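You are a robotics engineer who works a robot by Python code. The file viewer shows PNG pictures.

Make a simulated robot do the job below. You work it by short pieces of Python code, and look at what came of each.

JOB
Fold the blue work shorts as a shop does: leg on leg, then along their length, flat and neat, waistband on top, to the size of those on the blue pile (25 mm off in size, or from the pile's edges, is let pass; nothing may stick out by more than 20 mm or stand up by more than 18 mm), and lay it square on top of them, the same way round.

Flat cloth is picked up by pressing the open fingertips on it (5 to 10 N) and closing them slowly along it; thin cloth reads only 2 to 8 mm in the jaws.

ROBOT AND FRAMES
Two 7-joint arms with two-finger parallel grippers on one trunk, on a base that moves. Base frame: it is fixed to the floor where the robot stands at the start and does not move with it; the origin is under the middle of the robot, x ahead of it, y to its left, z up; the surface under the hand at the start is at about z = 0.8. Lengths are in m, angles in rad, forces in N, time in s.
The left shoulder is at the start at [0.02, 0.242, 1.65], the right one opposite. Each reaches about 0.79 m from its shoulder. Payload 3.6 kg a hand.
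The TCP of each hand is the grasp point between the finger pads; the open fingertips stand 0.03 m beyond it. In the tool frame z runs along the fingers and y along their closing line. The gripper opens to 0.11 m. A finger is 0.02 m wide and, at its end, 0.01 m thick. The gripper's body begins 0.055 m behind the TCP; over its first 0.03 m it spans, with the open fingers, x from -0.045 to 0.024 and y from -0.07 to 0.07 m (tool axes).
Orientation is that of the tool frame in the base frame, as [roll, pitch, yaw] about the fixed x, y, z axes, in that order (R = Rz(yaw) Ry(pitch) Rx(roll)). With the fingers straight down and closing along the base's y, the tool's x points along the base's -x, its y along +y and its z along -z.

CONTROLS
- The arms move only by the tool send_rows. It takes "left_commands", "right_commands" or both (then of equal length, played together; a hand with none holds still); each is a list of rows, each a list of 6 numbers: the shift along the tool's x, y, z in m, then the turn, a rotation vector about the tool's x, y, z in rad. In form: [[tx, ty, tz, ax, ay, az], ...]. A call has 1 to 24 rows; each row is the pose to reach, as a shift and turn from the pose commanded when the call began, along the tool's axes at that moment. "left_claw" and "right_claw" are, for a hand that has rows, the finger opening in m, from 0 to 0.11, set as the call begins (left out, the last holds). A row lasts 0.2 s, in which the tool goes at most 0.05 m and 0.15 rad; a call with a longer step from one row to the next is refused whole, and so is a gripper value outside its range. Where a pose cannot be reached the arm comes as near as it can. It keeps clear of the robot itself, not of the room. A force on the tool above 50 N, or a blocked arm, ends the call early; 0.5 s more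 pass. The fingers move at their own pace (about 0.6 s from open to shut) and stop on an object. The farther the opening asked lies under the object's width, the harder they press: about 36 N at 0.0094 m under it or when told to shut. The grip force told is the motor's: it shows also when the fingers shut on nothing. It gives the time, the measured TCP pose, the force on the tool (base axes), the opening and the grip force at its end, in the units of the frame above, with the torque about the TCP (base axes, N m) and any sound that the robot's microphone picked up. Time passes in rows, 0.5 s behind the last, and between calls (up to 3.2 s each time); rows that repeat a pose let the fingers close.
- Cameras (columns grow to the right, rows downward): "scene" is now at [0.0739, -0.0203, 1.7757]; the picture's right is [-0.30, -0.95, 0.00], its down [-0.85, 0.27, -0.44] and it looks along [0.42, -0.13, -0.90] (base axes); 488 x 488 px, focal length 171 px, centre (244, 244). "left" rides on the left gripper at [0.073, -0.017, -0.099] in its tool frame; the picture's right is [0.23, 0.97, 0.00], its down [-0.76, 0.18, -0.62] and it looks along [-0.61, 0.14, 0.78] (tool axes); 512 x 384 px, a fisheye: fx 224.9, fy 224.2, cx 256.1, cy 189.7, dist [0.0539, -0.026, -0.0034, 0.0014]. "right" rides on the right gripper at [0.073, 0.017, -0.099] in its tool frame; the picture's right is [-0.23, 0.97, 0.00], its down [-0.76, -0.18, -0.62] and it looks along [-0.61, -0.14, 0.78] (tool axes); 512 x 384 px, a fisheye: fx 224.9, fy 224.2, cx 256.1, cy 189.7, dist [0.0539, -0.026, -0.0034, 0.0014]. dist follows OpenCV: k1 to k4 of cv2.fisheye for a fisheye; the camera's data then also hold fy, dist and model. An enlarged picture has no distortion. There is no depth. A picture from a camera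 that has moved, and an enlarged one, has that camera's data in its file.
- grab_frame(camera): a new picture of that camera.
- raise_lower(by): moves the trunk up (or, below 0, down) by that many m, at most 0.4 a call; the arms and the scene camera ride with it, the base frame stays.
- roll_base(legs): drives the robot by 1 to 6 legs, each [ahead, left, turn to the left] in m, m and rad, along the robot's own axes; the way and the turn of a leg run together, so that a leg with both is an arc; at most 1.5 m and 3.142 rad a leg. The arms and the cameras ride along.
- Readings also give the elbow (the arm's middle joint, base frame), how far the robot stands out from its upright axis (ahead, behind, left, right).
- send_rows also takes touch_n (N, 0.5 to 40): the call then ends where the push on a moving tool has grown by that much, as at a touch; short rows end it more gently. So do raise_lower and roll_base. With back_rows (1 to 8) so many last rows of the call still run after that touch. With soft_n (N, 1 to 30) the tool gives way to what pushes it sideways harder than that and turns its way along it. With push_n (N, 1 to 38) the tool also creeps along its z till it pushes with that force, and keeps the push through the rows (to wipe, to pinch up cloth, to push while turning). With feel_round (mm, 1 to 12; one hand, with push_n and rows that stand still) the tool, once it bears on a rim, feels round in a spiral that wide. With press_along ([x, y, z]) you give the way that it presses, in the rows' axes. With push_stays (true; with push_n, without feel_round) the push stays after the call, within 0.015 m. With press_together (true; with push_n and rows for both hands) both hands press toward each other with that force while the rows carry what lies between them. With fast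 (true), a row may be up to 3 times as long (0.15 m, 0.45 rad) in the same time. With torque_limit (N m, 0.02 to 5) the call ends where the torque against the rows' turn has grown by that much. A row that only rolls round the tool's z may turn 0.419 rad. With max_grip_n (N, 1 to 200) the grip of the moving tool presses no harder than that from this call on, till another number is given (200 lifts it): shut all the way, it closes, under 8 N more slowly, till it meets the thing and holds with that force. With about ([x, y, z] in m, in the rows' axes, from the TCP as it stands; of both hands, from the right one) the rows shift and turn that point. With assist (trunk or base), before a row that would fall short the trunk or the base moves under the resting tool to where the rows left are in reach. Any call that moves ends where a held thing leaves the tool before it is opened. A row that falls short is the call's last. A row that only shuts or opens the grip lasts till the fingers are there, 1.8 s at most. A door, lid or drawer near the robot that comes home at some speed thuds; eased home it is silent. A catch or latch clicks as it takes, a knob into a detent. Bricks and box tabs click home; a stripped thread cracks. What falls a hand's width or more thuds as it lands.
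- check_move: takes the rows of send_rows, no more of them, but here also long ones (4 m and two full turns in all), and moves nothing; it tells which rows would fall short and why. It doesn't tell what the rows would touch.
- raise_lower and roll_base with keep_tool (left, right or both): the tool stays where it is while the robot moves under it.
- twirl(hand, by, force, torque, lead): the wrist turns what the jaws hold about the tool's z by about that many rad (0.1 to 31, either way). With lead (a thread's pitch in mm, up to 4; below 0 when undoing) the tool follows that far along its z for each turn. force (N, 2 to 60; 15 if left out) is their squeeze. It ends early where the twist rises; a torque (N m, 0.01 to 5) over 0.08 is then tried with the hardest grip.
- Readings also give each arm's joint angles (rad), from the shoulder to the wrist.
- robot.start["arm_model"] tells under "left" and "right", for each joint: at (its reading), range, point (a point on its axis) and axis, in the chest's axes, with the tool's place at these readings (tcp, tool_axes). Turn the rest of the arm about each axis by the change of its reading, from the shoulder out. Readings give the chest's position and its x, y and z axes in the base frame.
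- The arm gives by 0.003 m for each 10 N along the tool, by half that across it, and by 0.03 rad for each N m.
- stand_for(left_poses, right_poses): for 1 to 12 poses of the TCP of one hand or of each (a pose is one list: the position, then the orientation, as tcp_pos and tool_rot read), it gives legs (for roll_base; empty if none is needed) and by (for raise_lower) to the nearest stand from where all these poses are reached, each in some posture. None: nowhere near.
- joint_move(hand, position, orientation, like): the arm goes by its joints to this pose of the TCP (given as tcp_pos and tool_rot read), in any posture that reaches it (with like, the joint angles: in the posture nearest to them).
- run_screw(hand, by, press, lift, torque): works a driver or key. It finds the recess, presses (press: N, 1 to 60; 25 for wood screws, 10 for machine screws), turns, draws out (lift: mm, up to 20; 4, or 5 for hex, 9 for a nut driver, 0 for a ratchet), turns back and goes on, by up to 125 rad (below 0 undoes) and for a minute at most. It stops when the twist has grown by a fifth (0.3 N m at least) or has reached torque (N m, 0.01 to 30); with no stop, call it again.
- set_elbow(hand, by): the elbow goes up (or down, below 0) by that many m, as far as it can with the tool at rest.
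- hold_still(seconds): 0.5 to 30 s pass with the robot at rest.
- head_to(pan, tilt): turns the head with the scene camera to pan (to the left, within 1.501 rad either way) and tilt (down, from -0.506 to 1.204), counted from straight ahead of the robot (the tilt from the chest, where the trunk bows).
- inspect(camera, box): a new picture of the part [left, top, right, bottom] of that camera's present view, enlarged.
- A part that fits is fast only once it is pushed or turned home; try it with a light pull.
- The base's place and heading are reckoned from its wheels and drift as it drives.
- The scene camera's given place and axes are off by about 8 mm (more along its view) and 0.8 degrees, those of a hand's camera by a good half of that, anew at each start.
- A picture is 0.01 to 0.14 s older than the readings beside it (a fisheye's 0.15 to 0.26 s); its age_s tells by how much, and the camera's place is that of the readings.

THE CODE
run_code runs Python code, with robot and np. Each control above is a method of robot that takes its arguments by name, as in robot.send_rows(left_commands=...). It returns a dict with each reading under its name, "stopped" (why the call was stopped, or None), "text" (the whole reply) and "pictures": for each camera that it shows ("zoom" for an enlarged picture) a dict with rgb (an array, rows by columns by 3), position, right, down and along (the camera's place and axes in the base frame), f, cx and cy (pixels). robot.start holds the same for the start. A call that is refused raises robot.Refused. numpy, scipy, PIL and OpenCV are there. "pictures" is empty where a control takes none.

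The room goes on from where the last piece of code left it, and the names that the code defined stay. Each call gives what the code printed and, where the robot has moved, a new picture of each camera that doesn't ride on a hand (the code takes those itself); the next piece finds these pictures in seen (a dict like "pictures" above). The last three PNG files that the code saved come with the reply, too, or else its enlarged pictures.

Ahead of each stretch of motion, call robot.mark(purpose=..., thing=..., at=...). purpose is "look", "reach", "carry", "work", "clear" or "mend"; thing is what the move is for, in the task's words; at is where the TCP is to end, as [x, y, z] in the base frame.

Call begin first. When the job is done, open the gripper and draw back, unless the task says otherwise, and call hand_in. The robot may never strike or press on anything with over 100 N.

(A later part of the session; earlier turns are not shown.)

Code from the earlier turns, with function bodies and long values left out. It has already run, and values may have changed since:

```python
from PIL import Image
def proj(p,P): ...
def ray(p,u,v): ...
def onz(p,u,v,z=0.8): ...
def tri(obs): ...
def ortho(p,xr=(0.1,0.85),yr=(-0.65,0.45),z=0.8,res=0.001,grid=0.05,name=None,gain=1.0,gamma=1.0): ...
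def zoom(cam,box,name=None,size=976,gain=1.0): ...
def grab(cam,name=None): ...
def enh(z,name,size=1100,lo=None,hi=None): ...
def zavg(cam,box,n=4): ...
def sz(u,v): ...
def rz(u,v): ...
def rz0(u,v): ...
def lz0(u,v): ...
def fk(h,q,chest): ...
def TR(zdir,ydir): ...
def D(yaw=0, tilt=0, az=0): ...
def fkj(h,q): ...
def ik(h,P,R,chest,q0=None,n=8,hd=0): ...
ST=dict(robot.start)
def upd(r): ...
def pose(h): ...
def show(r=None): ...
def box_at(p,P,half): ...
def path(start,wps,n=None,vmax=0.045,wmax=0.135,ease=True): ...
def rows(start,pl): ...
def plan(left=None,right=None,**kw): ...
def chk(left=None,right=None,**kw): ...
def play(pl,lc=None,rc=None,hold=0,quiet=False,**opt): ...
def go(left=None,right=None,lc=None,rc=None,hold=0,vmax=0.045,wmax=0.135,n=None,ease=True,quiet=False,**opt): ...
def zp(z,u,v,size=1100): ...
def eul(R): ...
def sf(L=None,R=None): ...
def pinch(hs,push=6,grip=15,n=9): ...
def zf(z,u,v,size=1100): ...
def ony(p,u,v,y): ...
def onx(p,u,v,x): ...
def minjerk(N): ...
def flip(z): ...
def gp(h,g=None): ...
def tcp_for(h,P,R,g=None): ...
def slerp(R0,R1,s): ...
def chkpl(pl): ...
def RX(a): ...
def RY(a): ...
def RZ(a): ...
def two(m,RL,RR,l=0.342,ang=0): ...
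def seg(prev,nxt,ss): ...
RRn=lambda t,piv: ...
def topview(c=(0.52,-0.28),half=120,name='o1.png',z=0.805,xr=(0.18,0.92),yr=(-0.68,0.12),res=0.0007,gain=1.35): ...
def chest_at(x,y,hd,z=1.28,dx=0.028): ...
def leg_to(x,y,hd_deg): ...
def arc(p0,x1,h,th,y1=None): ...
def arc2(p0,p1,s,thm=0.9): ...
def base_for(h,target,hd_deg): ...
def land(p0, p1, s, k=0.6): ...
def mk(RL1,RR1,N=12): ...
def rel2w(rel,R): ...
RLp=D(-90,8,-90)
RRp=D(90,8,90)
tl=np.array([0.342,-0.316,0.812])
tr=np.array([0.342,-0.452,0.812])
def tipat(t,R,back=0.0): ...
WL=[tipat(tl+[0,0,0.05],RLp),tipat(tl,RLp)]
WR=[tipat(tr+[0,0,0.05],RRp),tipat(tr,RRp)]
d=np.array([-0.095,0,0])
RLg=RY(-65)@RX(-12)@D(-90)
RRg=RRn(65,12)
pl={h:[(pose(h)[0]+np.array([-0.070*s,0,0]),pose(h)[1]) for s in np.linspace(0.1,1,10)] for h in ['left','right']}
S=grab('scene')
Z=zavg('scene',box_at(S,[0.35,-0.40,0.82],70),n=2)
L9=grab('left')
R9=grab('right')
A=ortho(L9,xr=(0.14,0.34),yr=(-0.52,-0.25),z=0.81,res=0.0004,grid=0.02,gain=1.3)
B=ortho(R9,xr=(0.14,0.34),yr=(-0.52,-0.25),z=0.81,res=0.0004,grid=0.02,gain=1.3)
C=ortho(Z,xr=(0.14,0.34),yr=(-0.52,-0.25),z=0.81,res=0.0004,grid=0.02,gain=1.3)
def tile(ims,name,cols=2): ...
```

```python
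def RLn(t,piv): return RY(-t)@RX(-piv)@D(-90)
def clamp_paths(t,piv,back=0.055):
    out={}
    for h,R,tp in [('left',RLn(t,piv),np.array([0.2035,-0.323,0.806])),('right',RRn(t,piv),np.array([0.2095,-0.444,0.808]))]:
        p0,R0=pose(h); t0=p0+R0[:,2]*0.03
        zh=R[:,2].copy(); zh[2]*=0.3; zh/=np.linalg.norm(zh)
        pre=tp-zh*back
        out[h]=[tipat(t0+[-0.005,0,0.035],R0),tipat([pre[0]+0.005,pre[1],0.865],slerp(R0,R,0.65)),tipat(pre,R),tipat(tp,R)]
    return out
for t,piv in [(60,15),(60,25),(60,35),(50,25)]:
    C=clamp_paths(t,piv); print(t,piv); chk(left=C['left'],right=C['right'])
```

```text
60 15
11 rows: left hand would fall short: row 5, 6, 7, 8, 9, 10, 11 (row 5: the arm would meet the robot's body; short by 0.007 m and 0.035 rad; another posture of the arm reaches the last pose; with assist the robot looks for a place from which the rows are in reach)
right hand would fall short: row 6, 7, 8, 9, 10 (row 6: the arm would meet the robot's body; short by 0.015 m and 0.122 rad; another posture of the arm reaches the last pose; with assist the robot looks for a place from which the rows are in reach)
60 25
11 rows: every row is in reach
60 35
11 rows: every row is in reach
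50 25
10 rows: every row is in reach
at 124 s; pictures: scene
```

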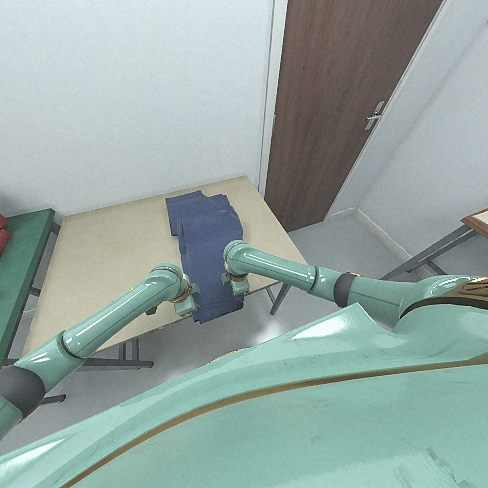

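```python
C=clamp_paths(60,27)
robot.mark(purpose='reach',thing='waistband of the blue work shorts',at=[float(v) for v in C['right'][-1][0]])
# lift off first, then open on the way round
go(left=C['left'][:1],right=C['right'][:1],quiet=True)
go(left=C['left'][1:3],right=C['right'][1:3],lc=0.056,rc=0.066)
L9=grab('left','l.png'); R9=grab('right','r.png')
S=grab('scene'); Z=zavg('scene',box_at(S,[0.24,-0.385,0.81],50),n=2); enh(Z,'z1.png')
```

```text
>> ["left joints allow a turn about the tool's z of: [3.316, -2.793]", "right joints allow a turn about the tool's z of: [2.967, -3.142]"]
  >> ["left joints allow a turn about the tool's z of: [4.363, -5.76]", "right joints allow a turn about the tool's z of: [5.585, -4.363]"]
stopped: None
left [ 0.134  -0.2835  0.8283] z [ 0.77 -0.45 -0.45] y [0.5  0.   0.86] F [-3.0, 2.3, -0.6] gap 0.0563 grip 0.1 q [ 0.19  0.78 -1.58  2.01 -0.82 -1.11  0.65] el [-0.02  0.06  1.04]
right [ 0.1407 -0.4854  0.83  ] z [ 0.77  0.46 -0.45] y [-0.51 -0.   -0.86] F [0.6, 0.0, -0.4] gap 0.0658 grip 0.0 q [-0.2   0.76 -1.06  2.02 -0.96 -0.68  0.35] el [-0.11 -0.81  1.04]
t 127.6 base [-0.1025, -0.3717, -0.021] chest [-0.0732, -0.3736, 1.279] [0.9969, -0.0157, -0.0775]
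at 128 s; pictures: scene, l.png, r.png, z1.png
```

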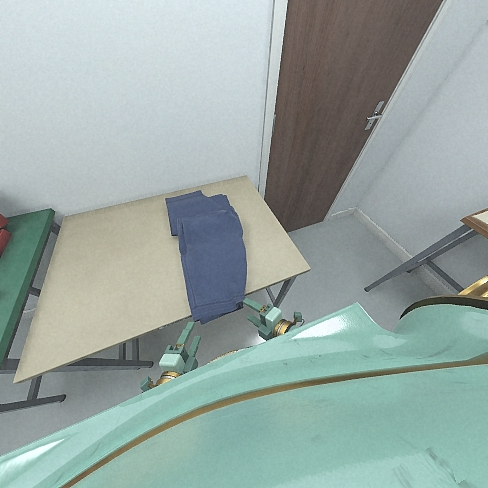

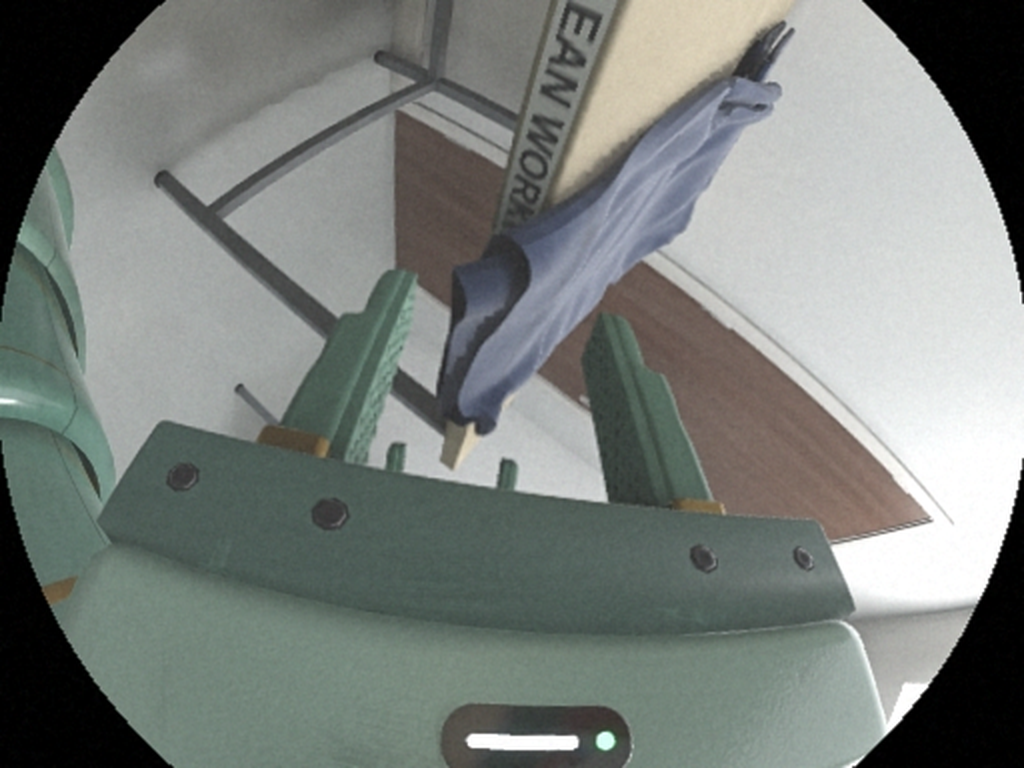

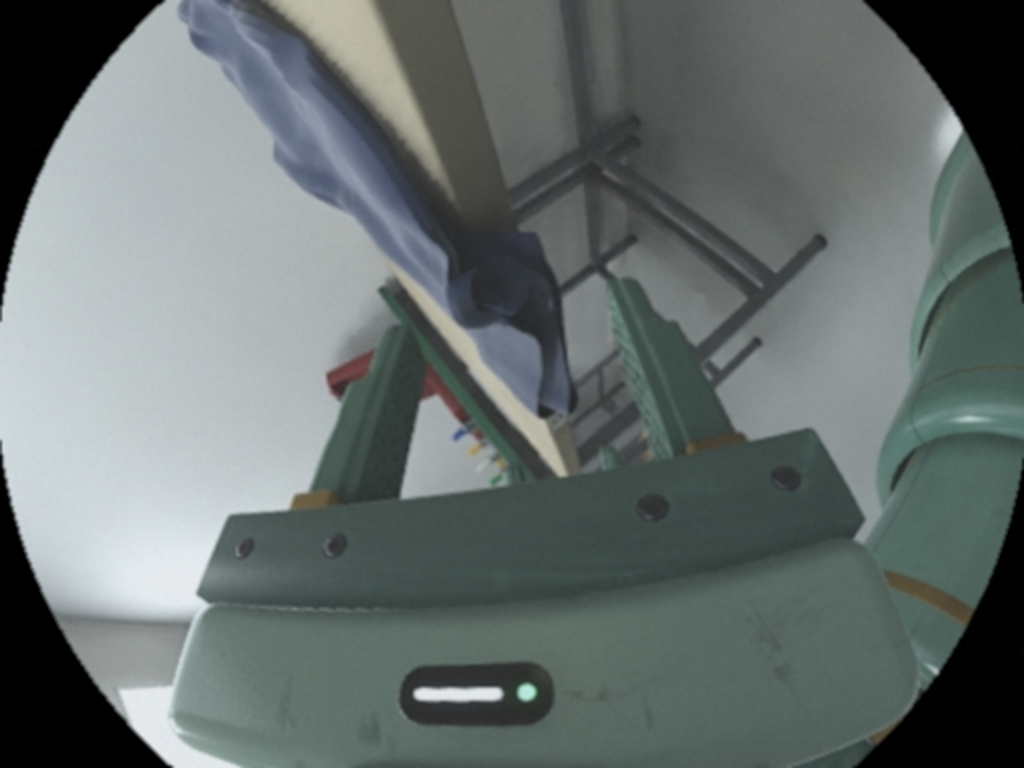

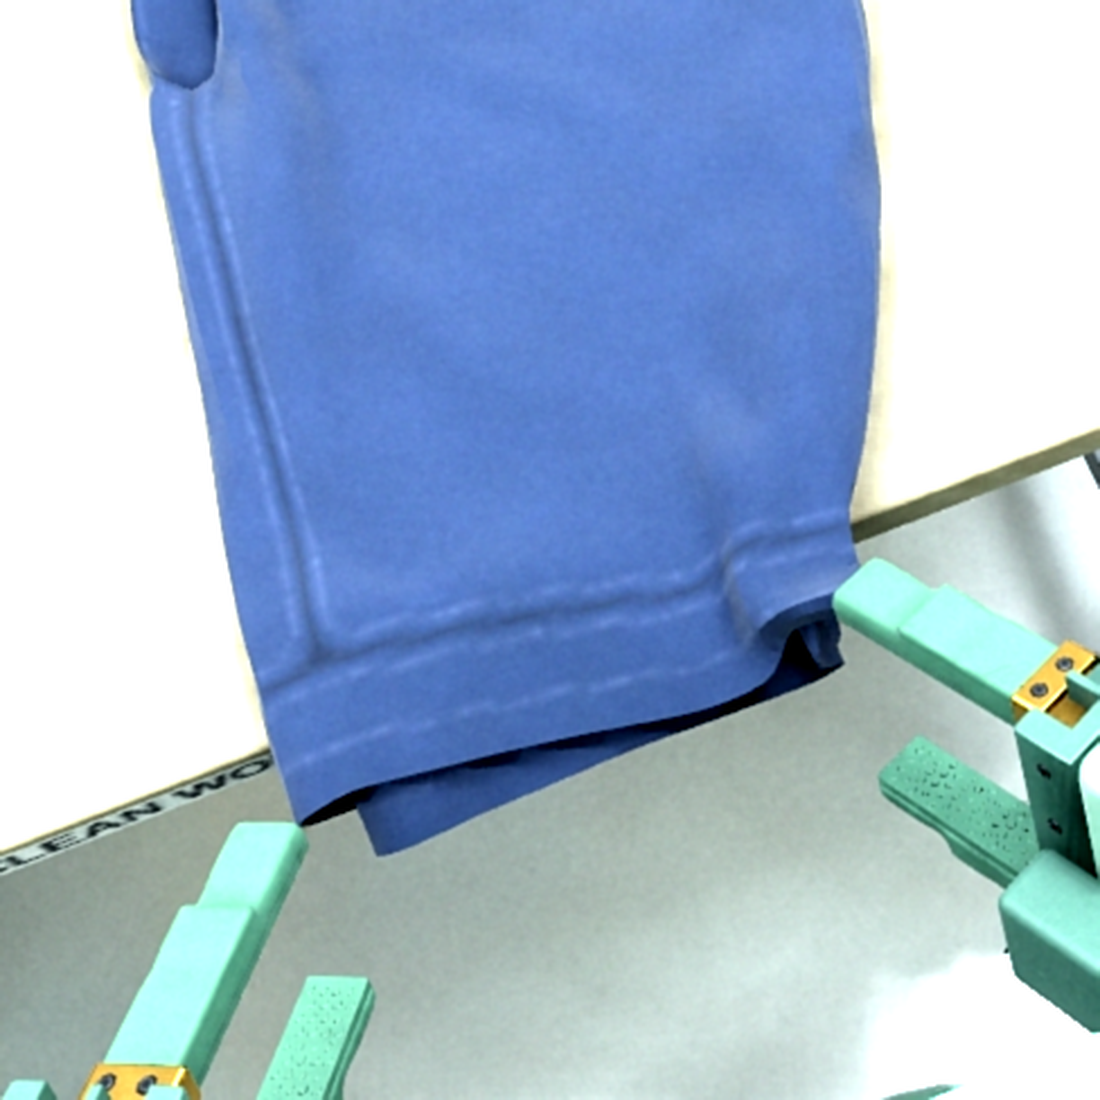

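```python
print('L outer',tri([(L9,455/2,267/2),zp(Z,300,825)]))
print('L inner',tri([(L9,465/2,305/2),zp(Z,378,855)]))
print('R low',tri([(R9,540/2,233/2),zp(Z,845,663)]))
print('R up',onx(R9,452/2,280/2,0.19))
print('edge L',onz(L9,600/2,72/2,0.80),onz(L9,548/2,195/2,0.80))
print('edge R',onz(R9,380/2,5/2,0.80),onz(R9,455/2,200/2,0.80))
for h in ['left','right']:
    p,R=C[h][-1]; g=ST[h+'_finger_gap']
    print(h,[ (p+R@np.array([sx*0.01,sy*g/2,0.03])).round(3).tolist() for sx in(-1,1) for sy in (-1,1)])
```

```text
L outer (array([ 0.17835164, -0.29773159,  0.79150067]), [0.0168, 0.0168])
L inner (array([ 0.16813573, -0.31459764,  0.79738881]), [0.008, 0.008])
R low (array([ 0.18472978, -0.46683172,  0.78461135]), [0.0045, 0.0045])
R up [ 0.19       -0.47427149  0.82355935]
edge L [ 0.19668379 -0.22952355  0.8       ] [ 0.19271985 -0.27731795  0.8       ]
edge R [ 0.21802373 -0.56057132  0.8       ] [ 0.22642378 -0.47261989  0.8       ]
left [[0.185, -0.332, 0.784], [0.214, -0.332, 0.833], [0.193, -0.314, 0.779], [0.222, -0.314, 0.828]]
right [[0.222, -0.435, 0.839], [0.189, -0.435, 0.782], [0.23, -0.453, 0.834], [0.197, -0.453, 0.777]]
at 128 s; pictures: none, as the robot has not moved
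```

```python
WW={}
for h in ['left','right']:
    p,R=C[h][-1]; p0,_=pose(h); mid=(p+p0)/2; mid[2]=p[2]-0.002
    WW[h]=[(mid,R),(p,R)]
go(left=WW['left'],right=WW['right'],lc=0.066,rc=0.08,vmax=0.012,quiet=True)
L9=grab('left'); R9=grab('right')
r=upd(robot.send_rows(left_commands=[[0]*6]*7,right_commands=[[0]*6]*7,left_claw=0.0,right_claw=0.0,max_grip_n=30)); show(r)
L10=grab('left'); R10=grab('right')
tile([Image.fromarray(p['rgb'][60:280,140:380]).resize((660,605),Image.LANCZOS) for p in (L9,R9,L10,R10)],'z2.png')
S=grab('scene'); Z=zavg('scene',box_at(S,[0.24,-0.385,0.81],50),n=2); enh(Z,'z1.png')
```

```text
>> ["left joints allow a turn about the tool's z of: [4.363, -5.411]", "right joints allow a turn about the tool's z of: [5.236, -4.363]"]
stopped: None
left [ 0.1801 -0.309   0.8195] z [ 0.77 -0.46 -0.44] y [ 0.5  -0.    0.87] F [-2.6, 2.0, -0.7] gap 0.0091 grip 25.1 q [ 0.29  0.68 -1.56  1.91 -0.73 -1.04  0.61] el [0.01 0.04 1.02]
right [ 0.1865 -0.458   0.8231] z [ 0.78  0.45 -0.43] y [-0.49  0.01 -0.87] F [0.8, -0.7, 3.8] gap 0.007 grip 29.0 q [-0.08  0.64 -1.07  1.92 -0.85 -0.65  0.25] el [-0.09 -0.78  1.01]
t 132.6 base [-0.1025, -0.3717, -0.021] chest [-0.0736, -0.3738, 1.2804] [0.9969, -0.0157, -0.0767]
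at 133 s; pictures: scene, z2.png, z1.png
```

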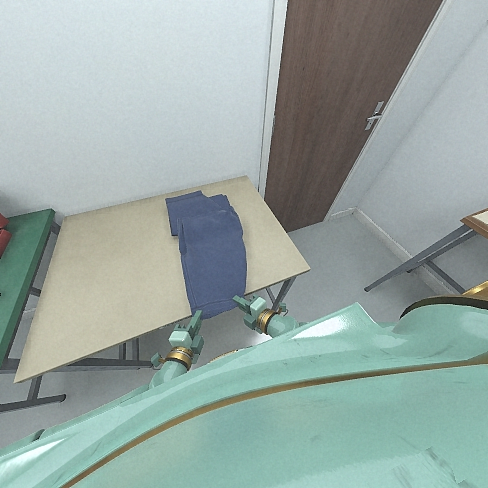

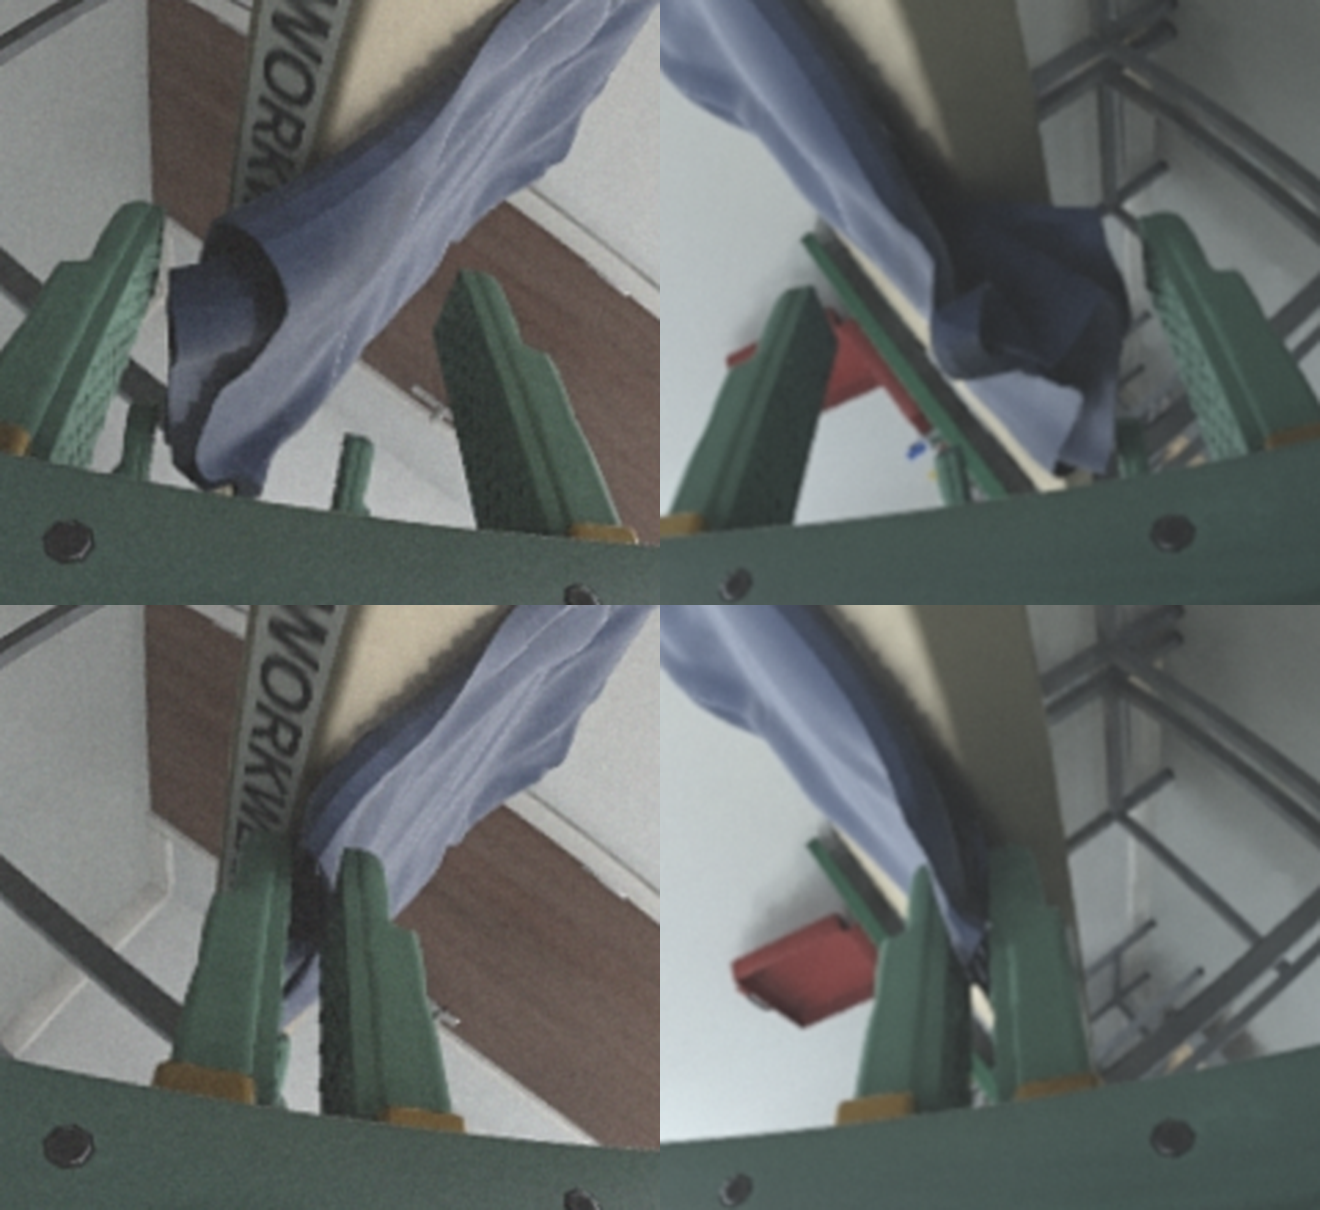

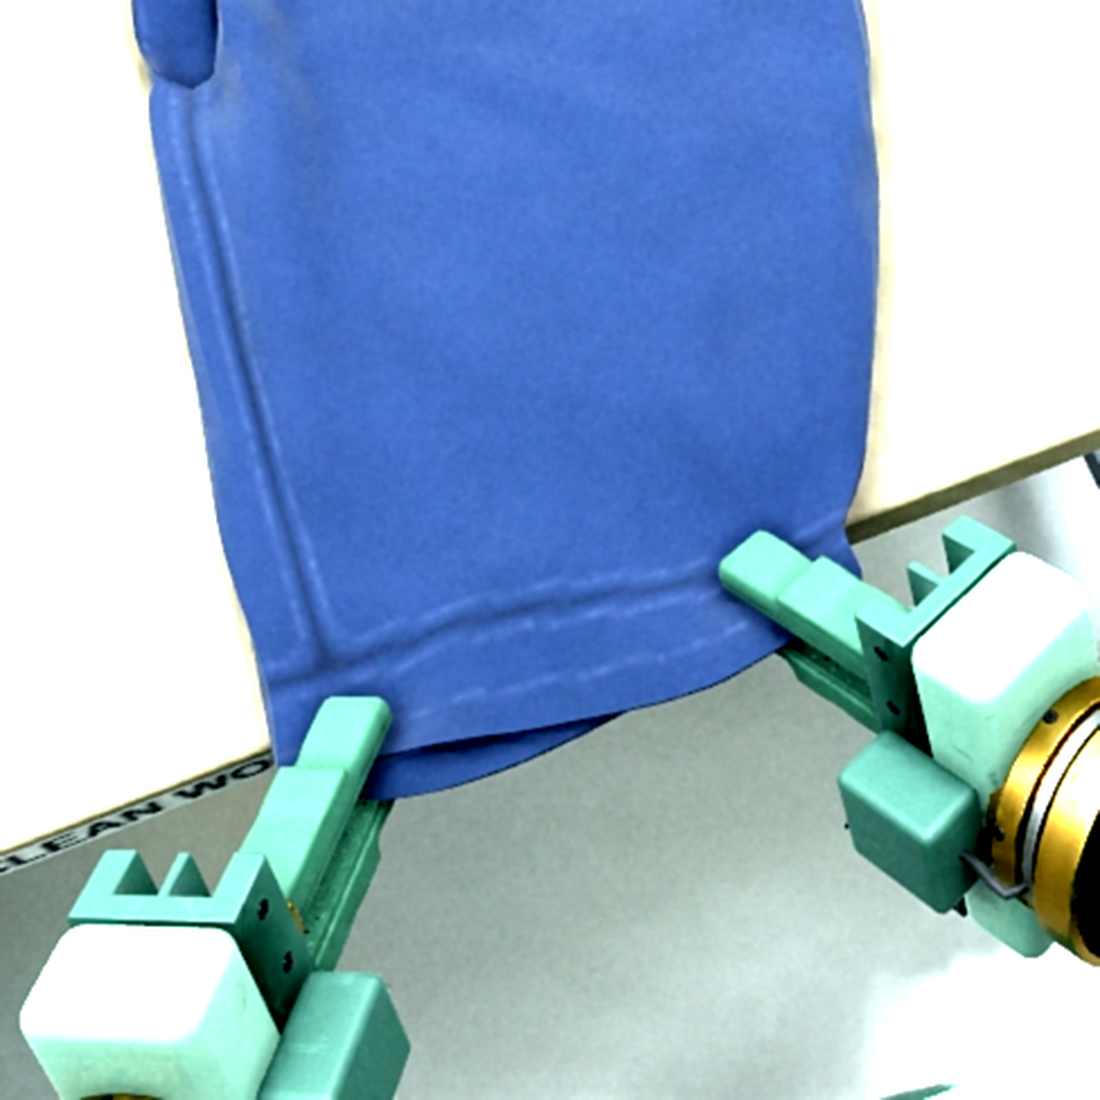

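```python
GL=GR=0.03
a0,b0=gp('left'),gp('right'); print(a0,b0)
YL,YR=a0[1],b0[1]; DX=b0[0]-a0[0]; DZ=0.003
def wp(x,z,t,piv=27,dy=0.0,dyl=0.0):
    return tcp_for('left',[x,YL+dy+dyl,z],RLn(t,piv)),tcp_for('right',[x+DX,YR+dy,z+DZ],RRn(t,piv))
def both(ws): return dict(left=[w[0] for w in ws],right=[w[1] for w in ws])
for x,t in [(0.2,10),(0.22,10),(0.2,0),(0.2,20)]:
    print(x,t); chk(**both([wp(0.2,0.86,52),wp(x,1.0,t+12),wp(x,1.13,t)]))
chk(**both([wp(0.2,0.86,52),wp(0.2,1.04,15),wp(0.33,0.98,0),wp(0.415,0.84,-15)]))
```

```text
[ 0.20322763 -0.32275199  0.80623367] [ 0.20989207 -0.44440016  0.81014409]
0.2 10
9 rows: left hand would fall short: row 5, 6, 7, 8, 9 (row 5: joint 4 at its end (1 is at the shoulder); short by 0.039 m and 0.14 rad; the last pose is in reach with the trunk moved by -0.05 m; with assist the robot looks for a place from which the rows are in reach)
right hand would fall short: row 5, 6, 7, 8, 9 (row 5: joint 4 at its end (1 is at the shoulder); short by 0.036 m and 0.122 rad; another posture of the arm reaches the last pose; with assist the robot looks for a place from which the rows are in reach)
0.22 10
9 rows: left hand would fall short: row 5, 6, 7, 8, 9 (row 5: joint 4 at its end (1 is at the shoulder); short by 0.02 m and 0.07 rad; another posture of the arm reaches the last pose; with assist the robot looks for a place from which the rows are in reach)
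0.2 0
11 rows: every row is in reach
0.2 20
8 rows: left hand would fall short: row 4, 5, 6, 7, 8 (row 4: joint 4 at its end (1 is at the shoulder); short by 0.029 m and 0.07 rad; the last pose is in reach with the trunk moved by -0.15 m; with assist the robot looks for a place from which the rows are in reach)
right hand would fall short: row 4, 5, 6, 7, 8 (row 4: joint 4 at its end (1 is at the shoulder); short by 0.028 m and 0.07 rad; the last pose is in reach with the trunk moved by -0.15 m; with assist the robot looks for a place from which the rows are in reach)
17 rows: left hand would fall short: row 5, 6, 7, 8, 9 (row 5: joint 4 at its end (1 is at the shoulder); short by 0.042 m and 0.105 rad; another posture of the arm reaches the last pose; with assist the robot looks for a place from which the rows are in reach)
right hand would fall short: row 5, 6, 7, 8, 9 (row 5: joint 4 at its end (1 is at the shoulder); short by 0.041 m and 0.105 rad; another posture of the arm reaches the last pose; with assist the robot looks for a place from which the rows are in reach)
at 133 s; pictures: scene
```

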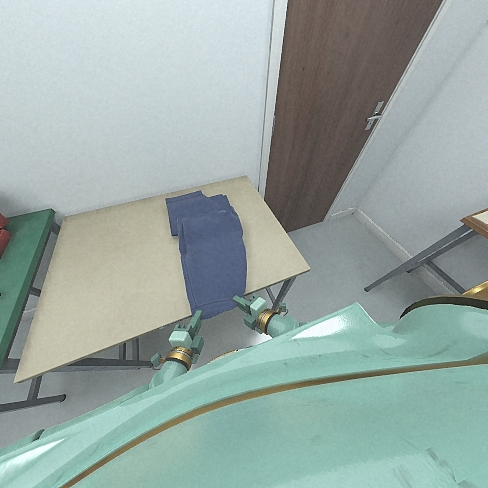

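```python
Wb=both([wp(0.202,0.86,48),wp(0.205,0.96,18),wp(0.20,1.07,0)])
r=chk(**Wb)
if 'every row' in r['text']:
    robot.mark(purpose='work',thing='blue work shorts: fold along their length, waistband on top',at=[0.415,-0.46,0.86])
    go(**Wb,vmax=0.025,wmax=0.08)
    S=grab('scene'); Z=zavg('scene',box_at(S,[0.38,-0.40,0.88],75),n=2); enh(Z,'z1.png')
    L9=grab('left','l.png'); R9=grab('right','r.png')
```

```text
9 rows: every row is in reach
  >> ["left joints allow a turn about the tool's z of: [4.014, -2.618]", "right joints allow a turn about the tool's z of: [2.618, -4.014]"]
stopped: None
left [ 0.2012 -0.3078  1.0964] z [ 0.   -0.46 -0.89] y [1.   0.01 0.  ] F [-0.1, 0.5, -2.6] gap 0.0053 grip 35.9 q [ 1.21  0.75 -1.16  2.43  1.92 -1.67  0.55] el [0.18 0.06 1.18]
right [ 0.2097 -0.4568  1.0971] z [-0.01  0.45 -0.89] y [-1.    0.    0.01] F [0.1, 0.0, -1.5] gap 0.0066 grip 27.7 q [ 1.03  0.69 -0.95  2.38  2.03 -1.9   0.53] el [ 0.16 -0.8   1.15]
t 136.4 base [-0.1025, -0.3717, -0.021] chest [-0.0731, -0.3738, 1.2792] [0.9969, -0.0157, -0.0777]
at 137 s; pictures: scene, z1.png, l.png, r.png
```

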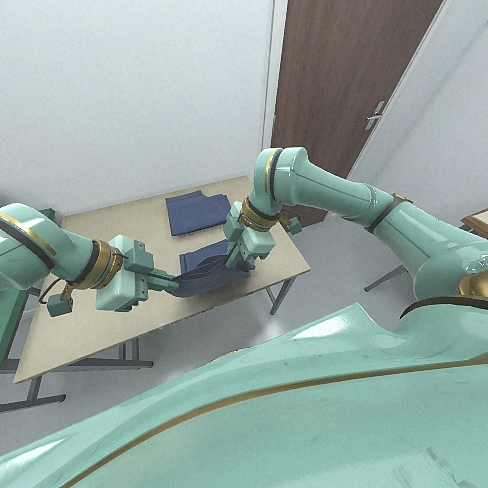

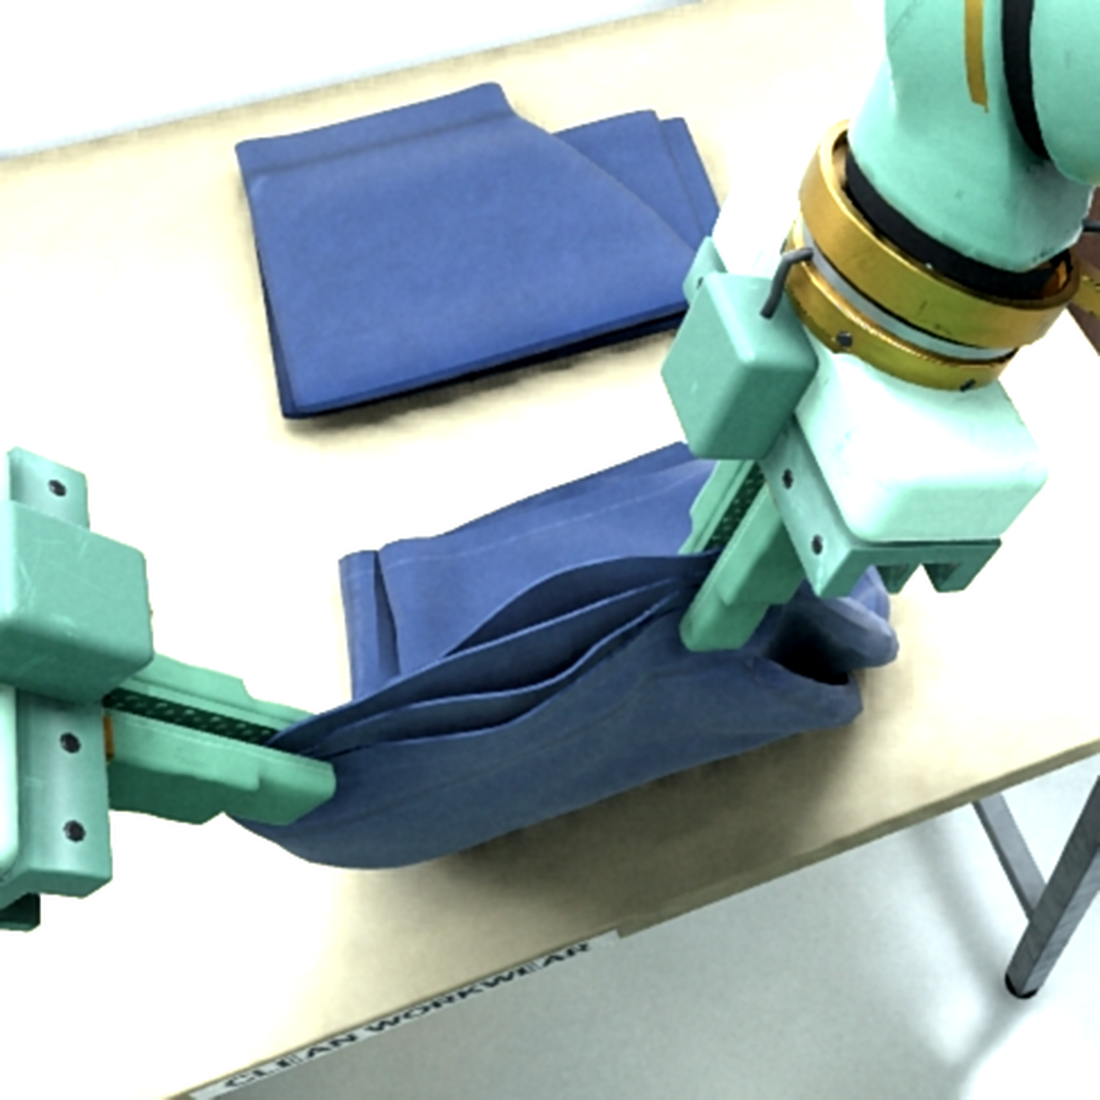

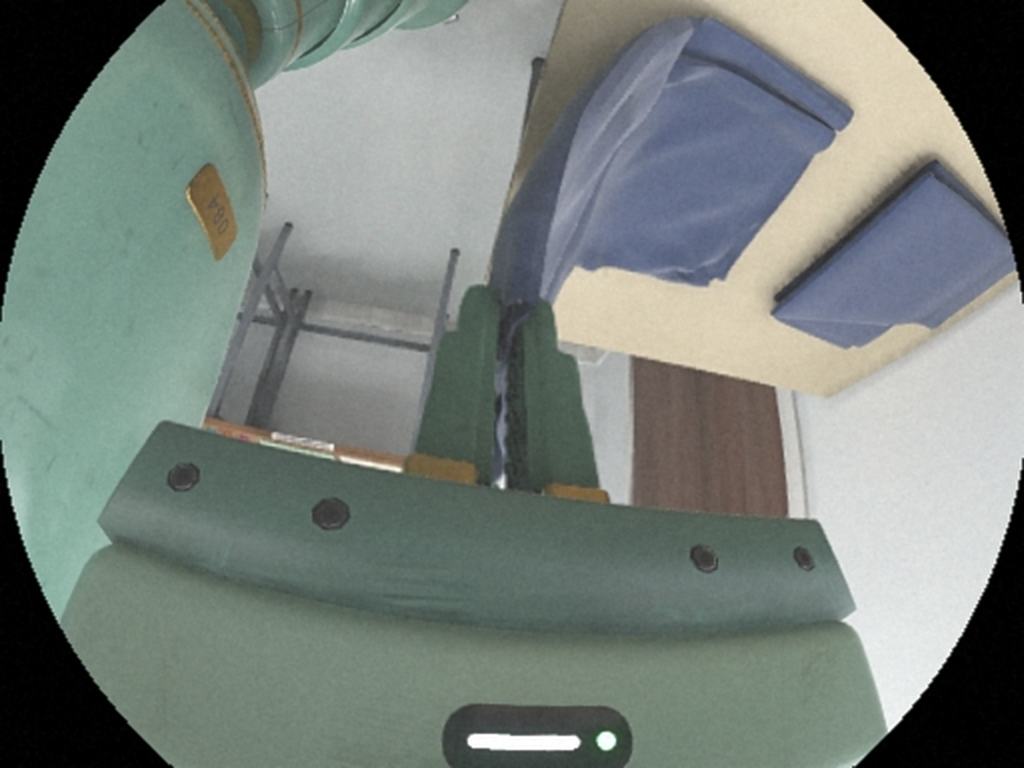

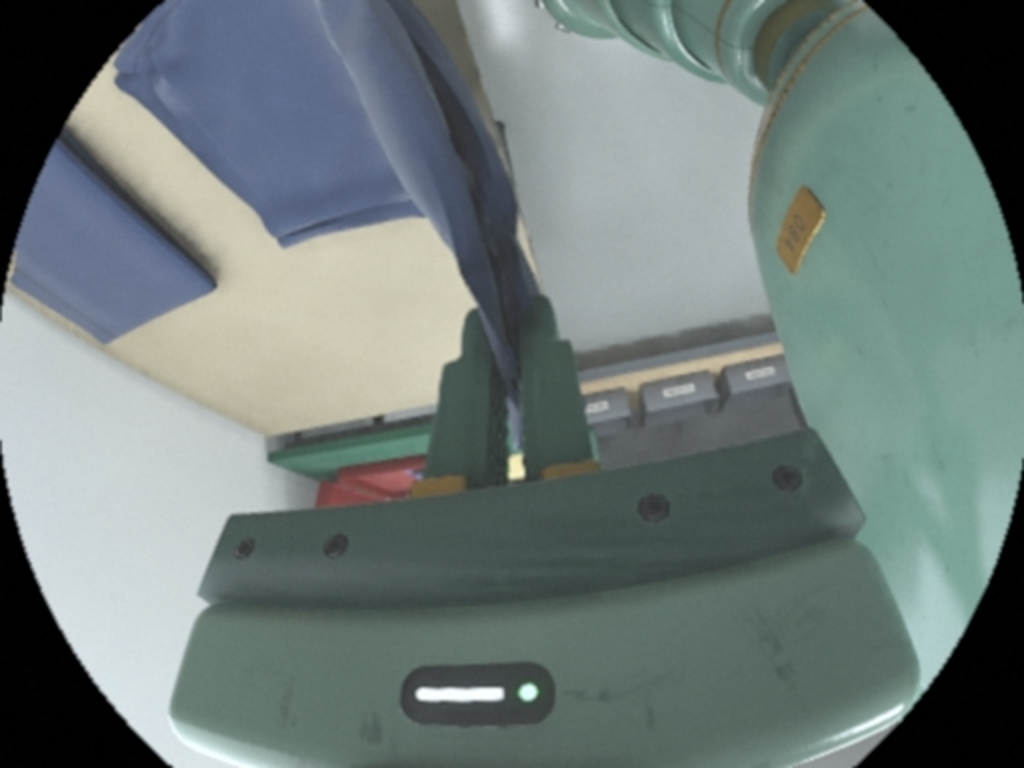

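```python
ZL=zavg('left',[250,0,450,170],n=2); ZR=zavg('right',[40,0,240,150],n=2)
kw=dict(xr=(0.2,0.62),yr=(-0.65,-0.22),z=0.808,res=0.0007,gain=1.3)
tile([ortho(L9,**kw),ortho(R9,**kw),ortho(Z,**kw)],'o1.png')
enh(flip(ZL),'z2.png',1000)
```

```text
at 137 s; pictures: o1.png, z2.png
```

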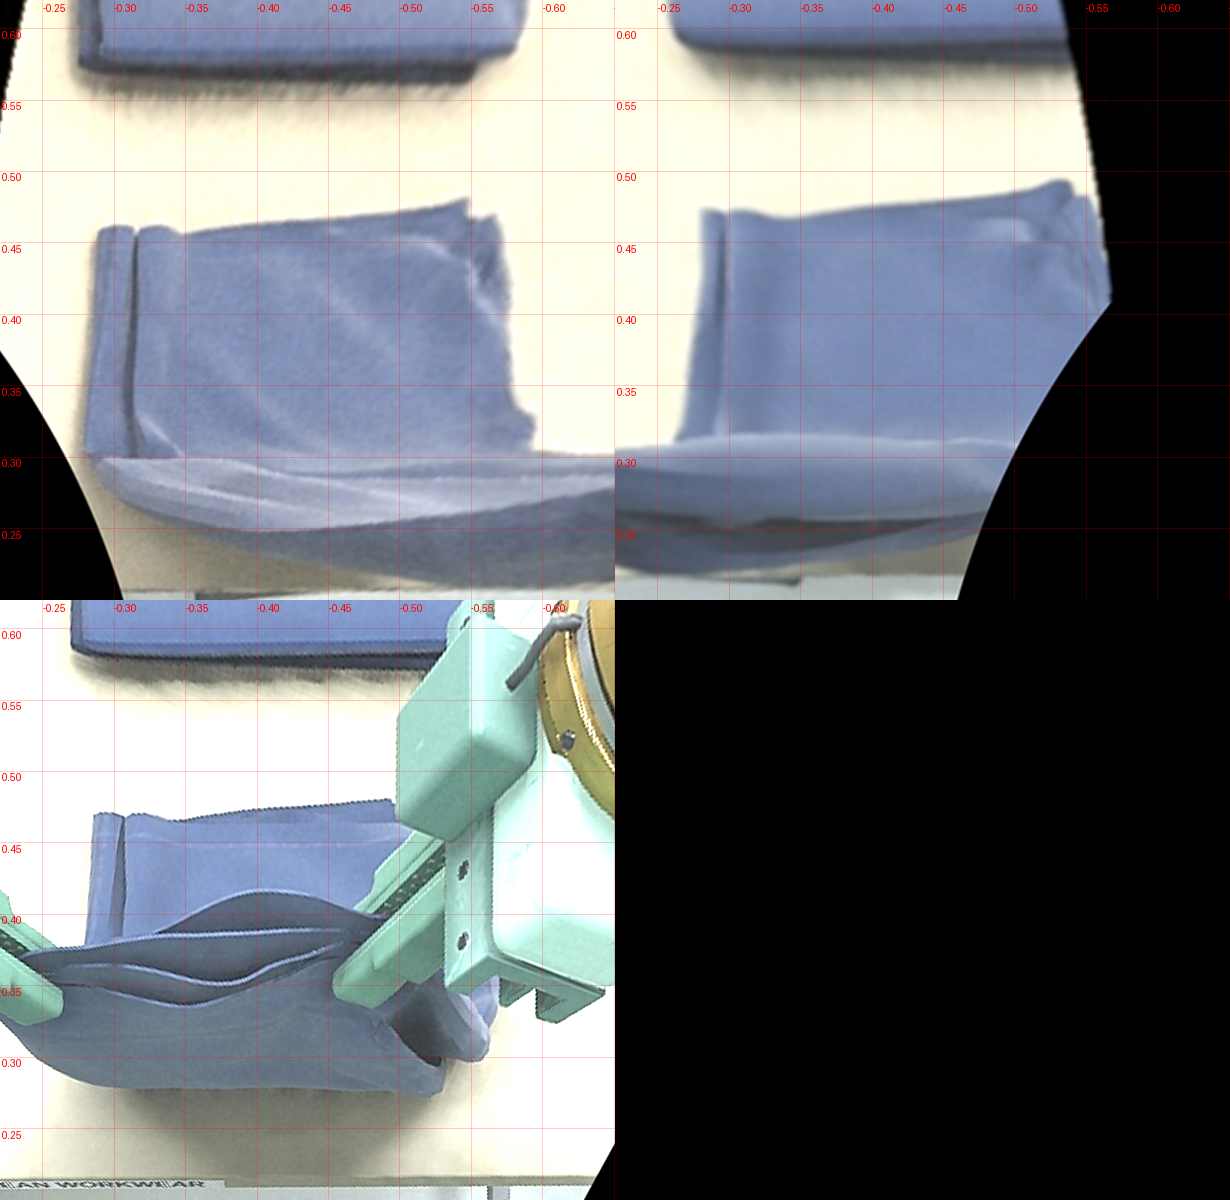

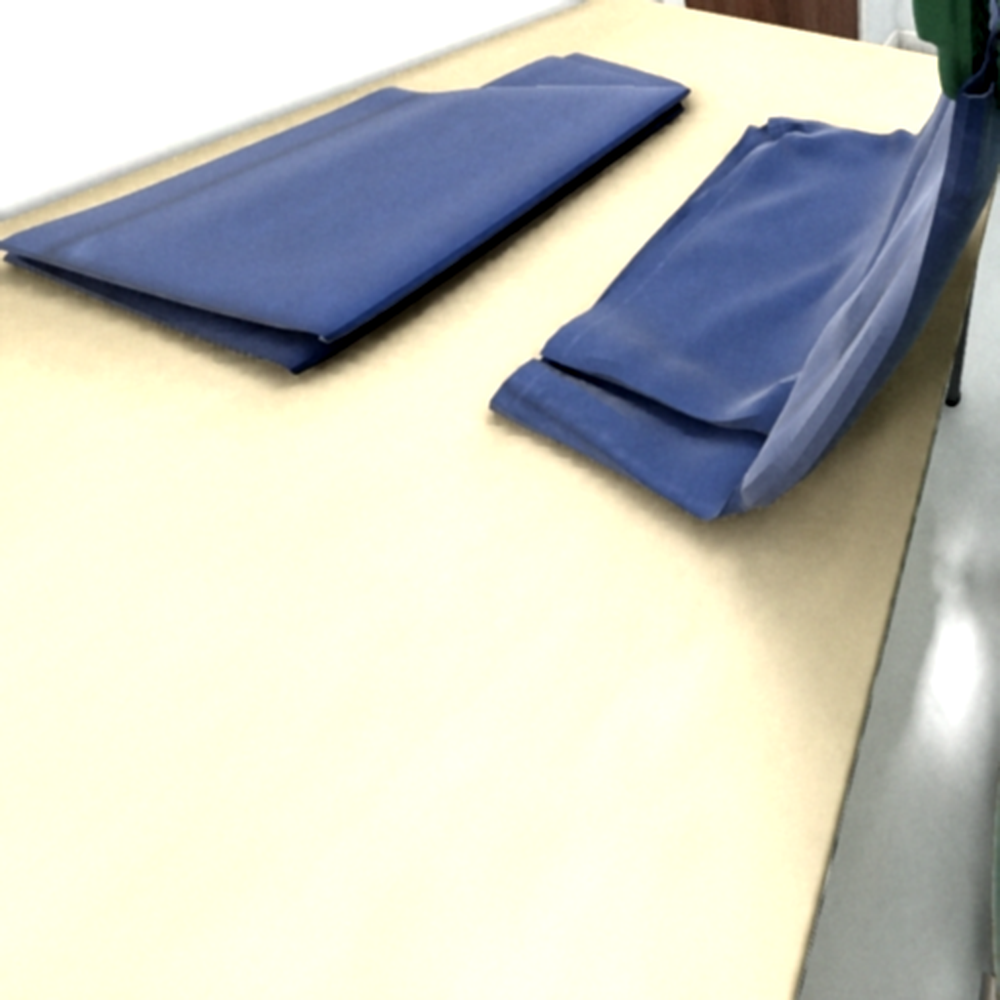

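```python
w=wp(0.197,1.150,0); w=(w[0],(w[1][0]+np.array([-0.006,0,0.004]),w[1][1]))
Wb=both([w]); r=chk(**Wb)
if 'every row' in r['text']:
    go(**Wb,vmax=0.02)
    S=grab('scene'); Z=zavg('scene',box_at(S,[0.30,-0.40,0.88],75),n=2); enh(Z,'z1.png')
    L9=grab('left'); R9=grab('right')
    kw=dict(xr=(0.15,0.6),yr=(-0.65,-0.22),z=0.808,res=0.0007,gain=1.3)
    tile([ortho(L9,**kw),ortho(R9,**kw),ortho(Z,**kw)],'o1.png')
```

```text
2 rows: every row is in reach
  >> ["left joints allow a turn about the tool's z of: [4.363, -3.665]", "right joints allow a turn about the tool's z of: [3.665, -4.363]"]
stopped: None
left [ 0.1968 -0.3093  1.1771] z [-0.   -0.45 -0.89] y [ 1. -0. -0.] F [-0.4, 0.1, -1.6] gap 0.0053 grip 35.7 q [ 1.48  0.72 -1.12  2.4   2.22 -1.72  0.65] el [0.2  0.05 1.25]
right [ 0.1983 -0.4582  1.1841] z [-0.01  0.45 -0.89] y [-1.    0.    0.01] F [0.1, -0.5, -2.0] gap 0.0066 grip 27.7 q [ 1.34  0.69 -0.93  2.38  2.33 -1.92  0.69] el [ 0.19 -0.8   1.22]
t 138.5 base [-0.1025, -0.3717, -0.021] chest [-0.0728, -0.3737, 1.2804] [0.9969, -0.0157, -0.0772]
at 139 s; pictures: scene, z1.png, o1.png
```

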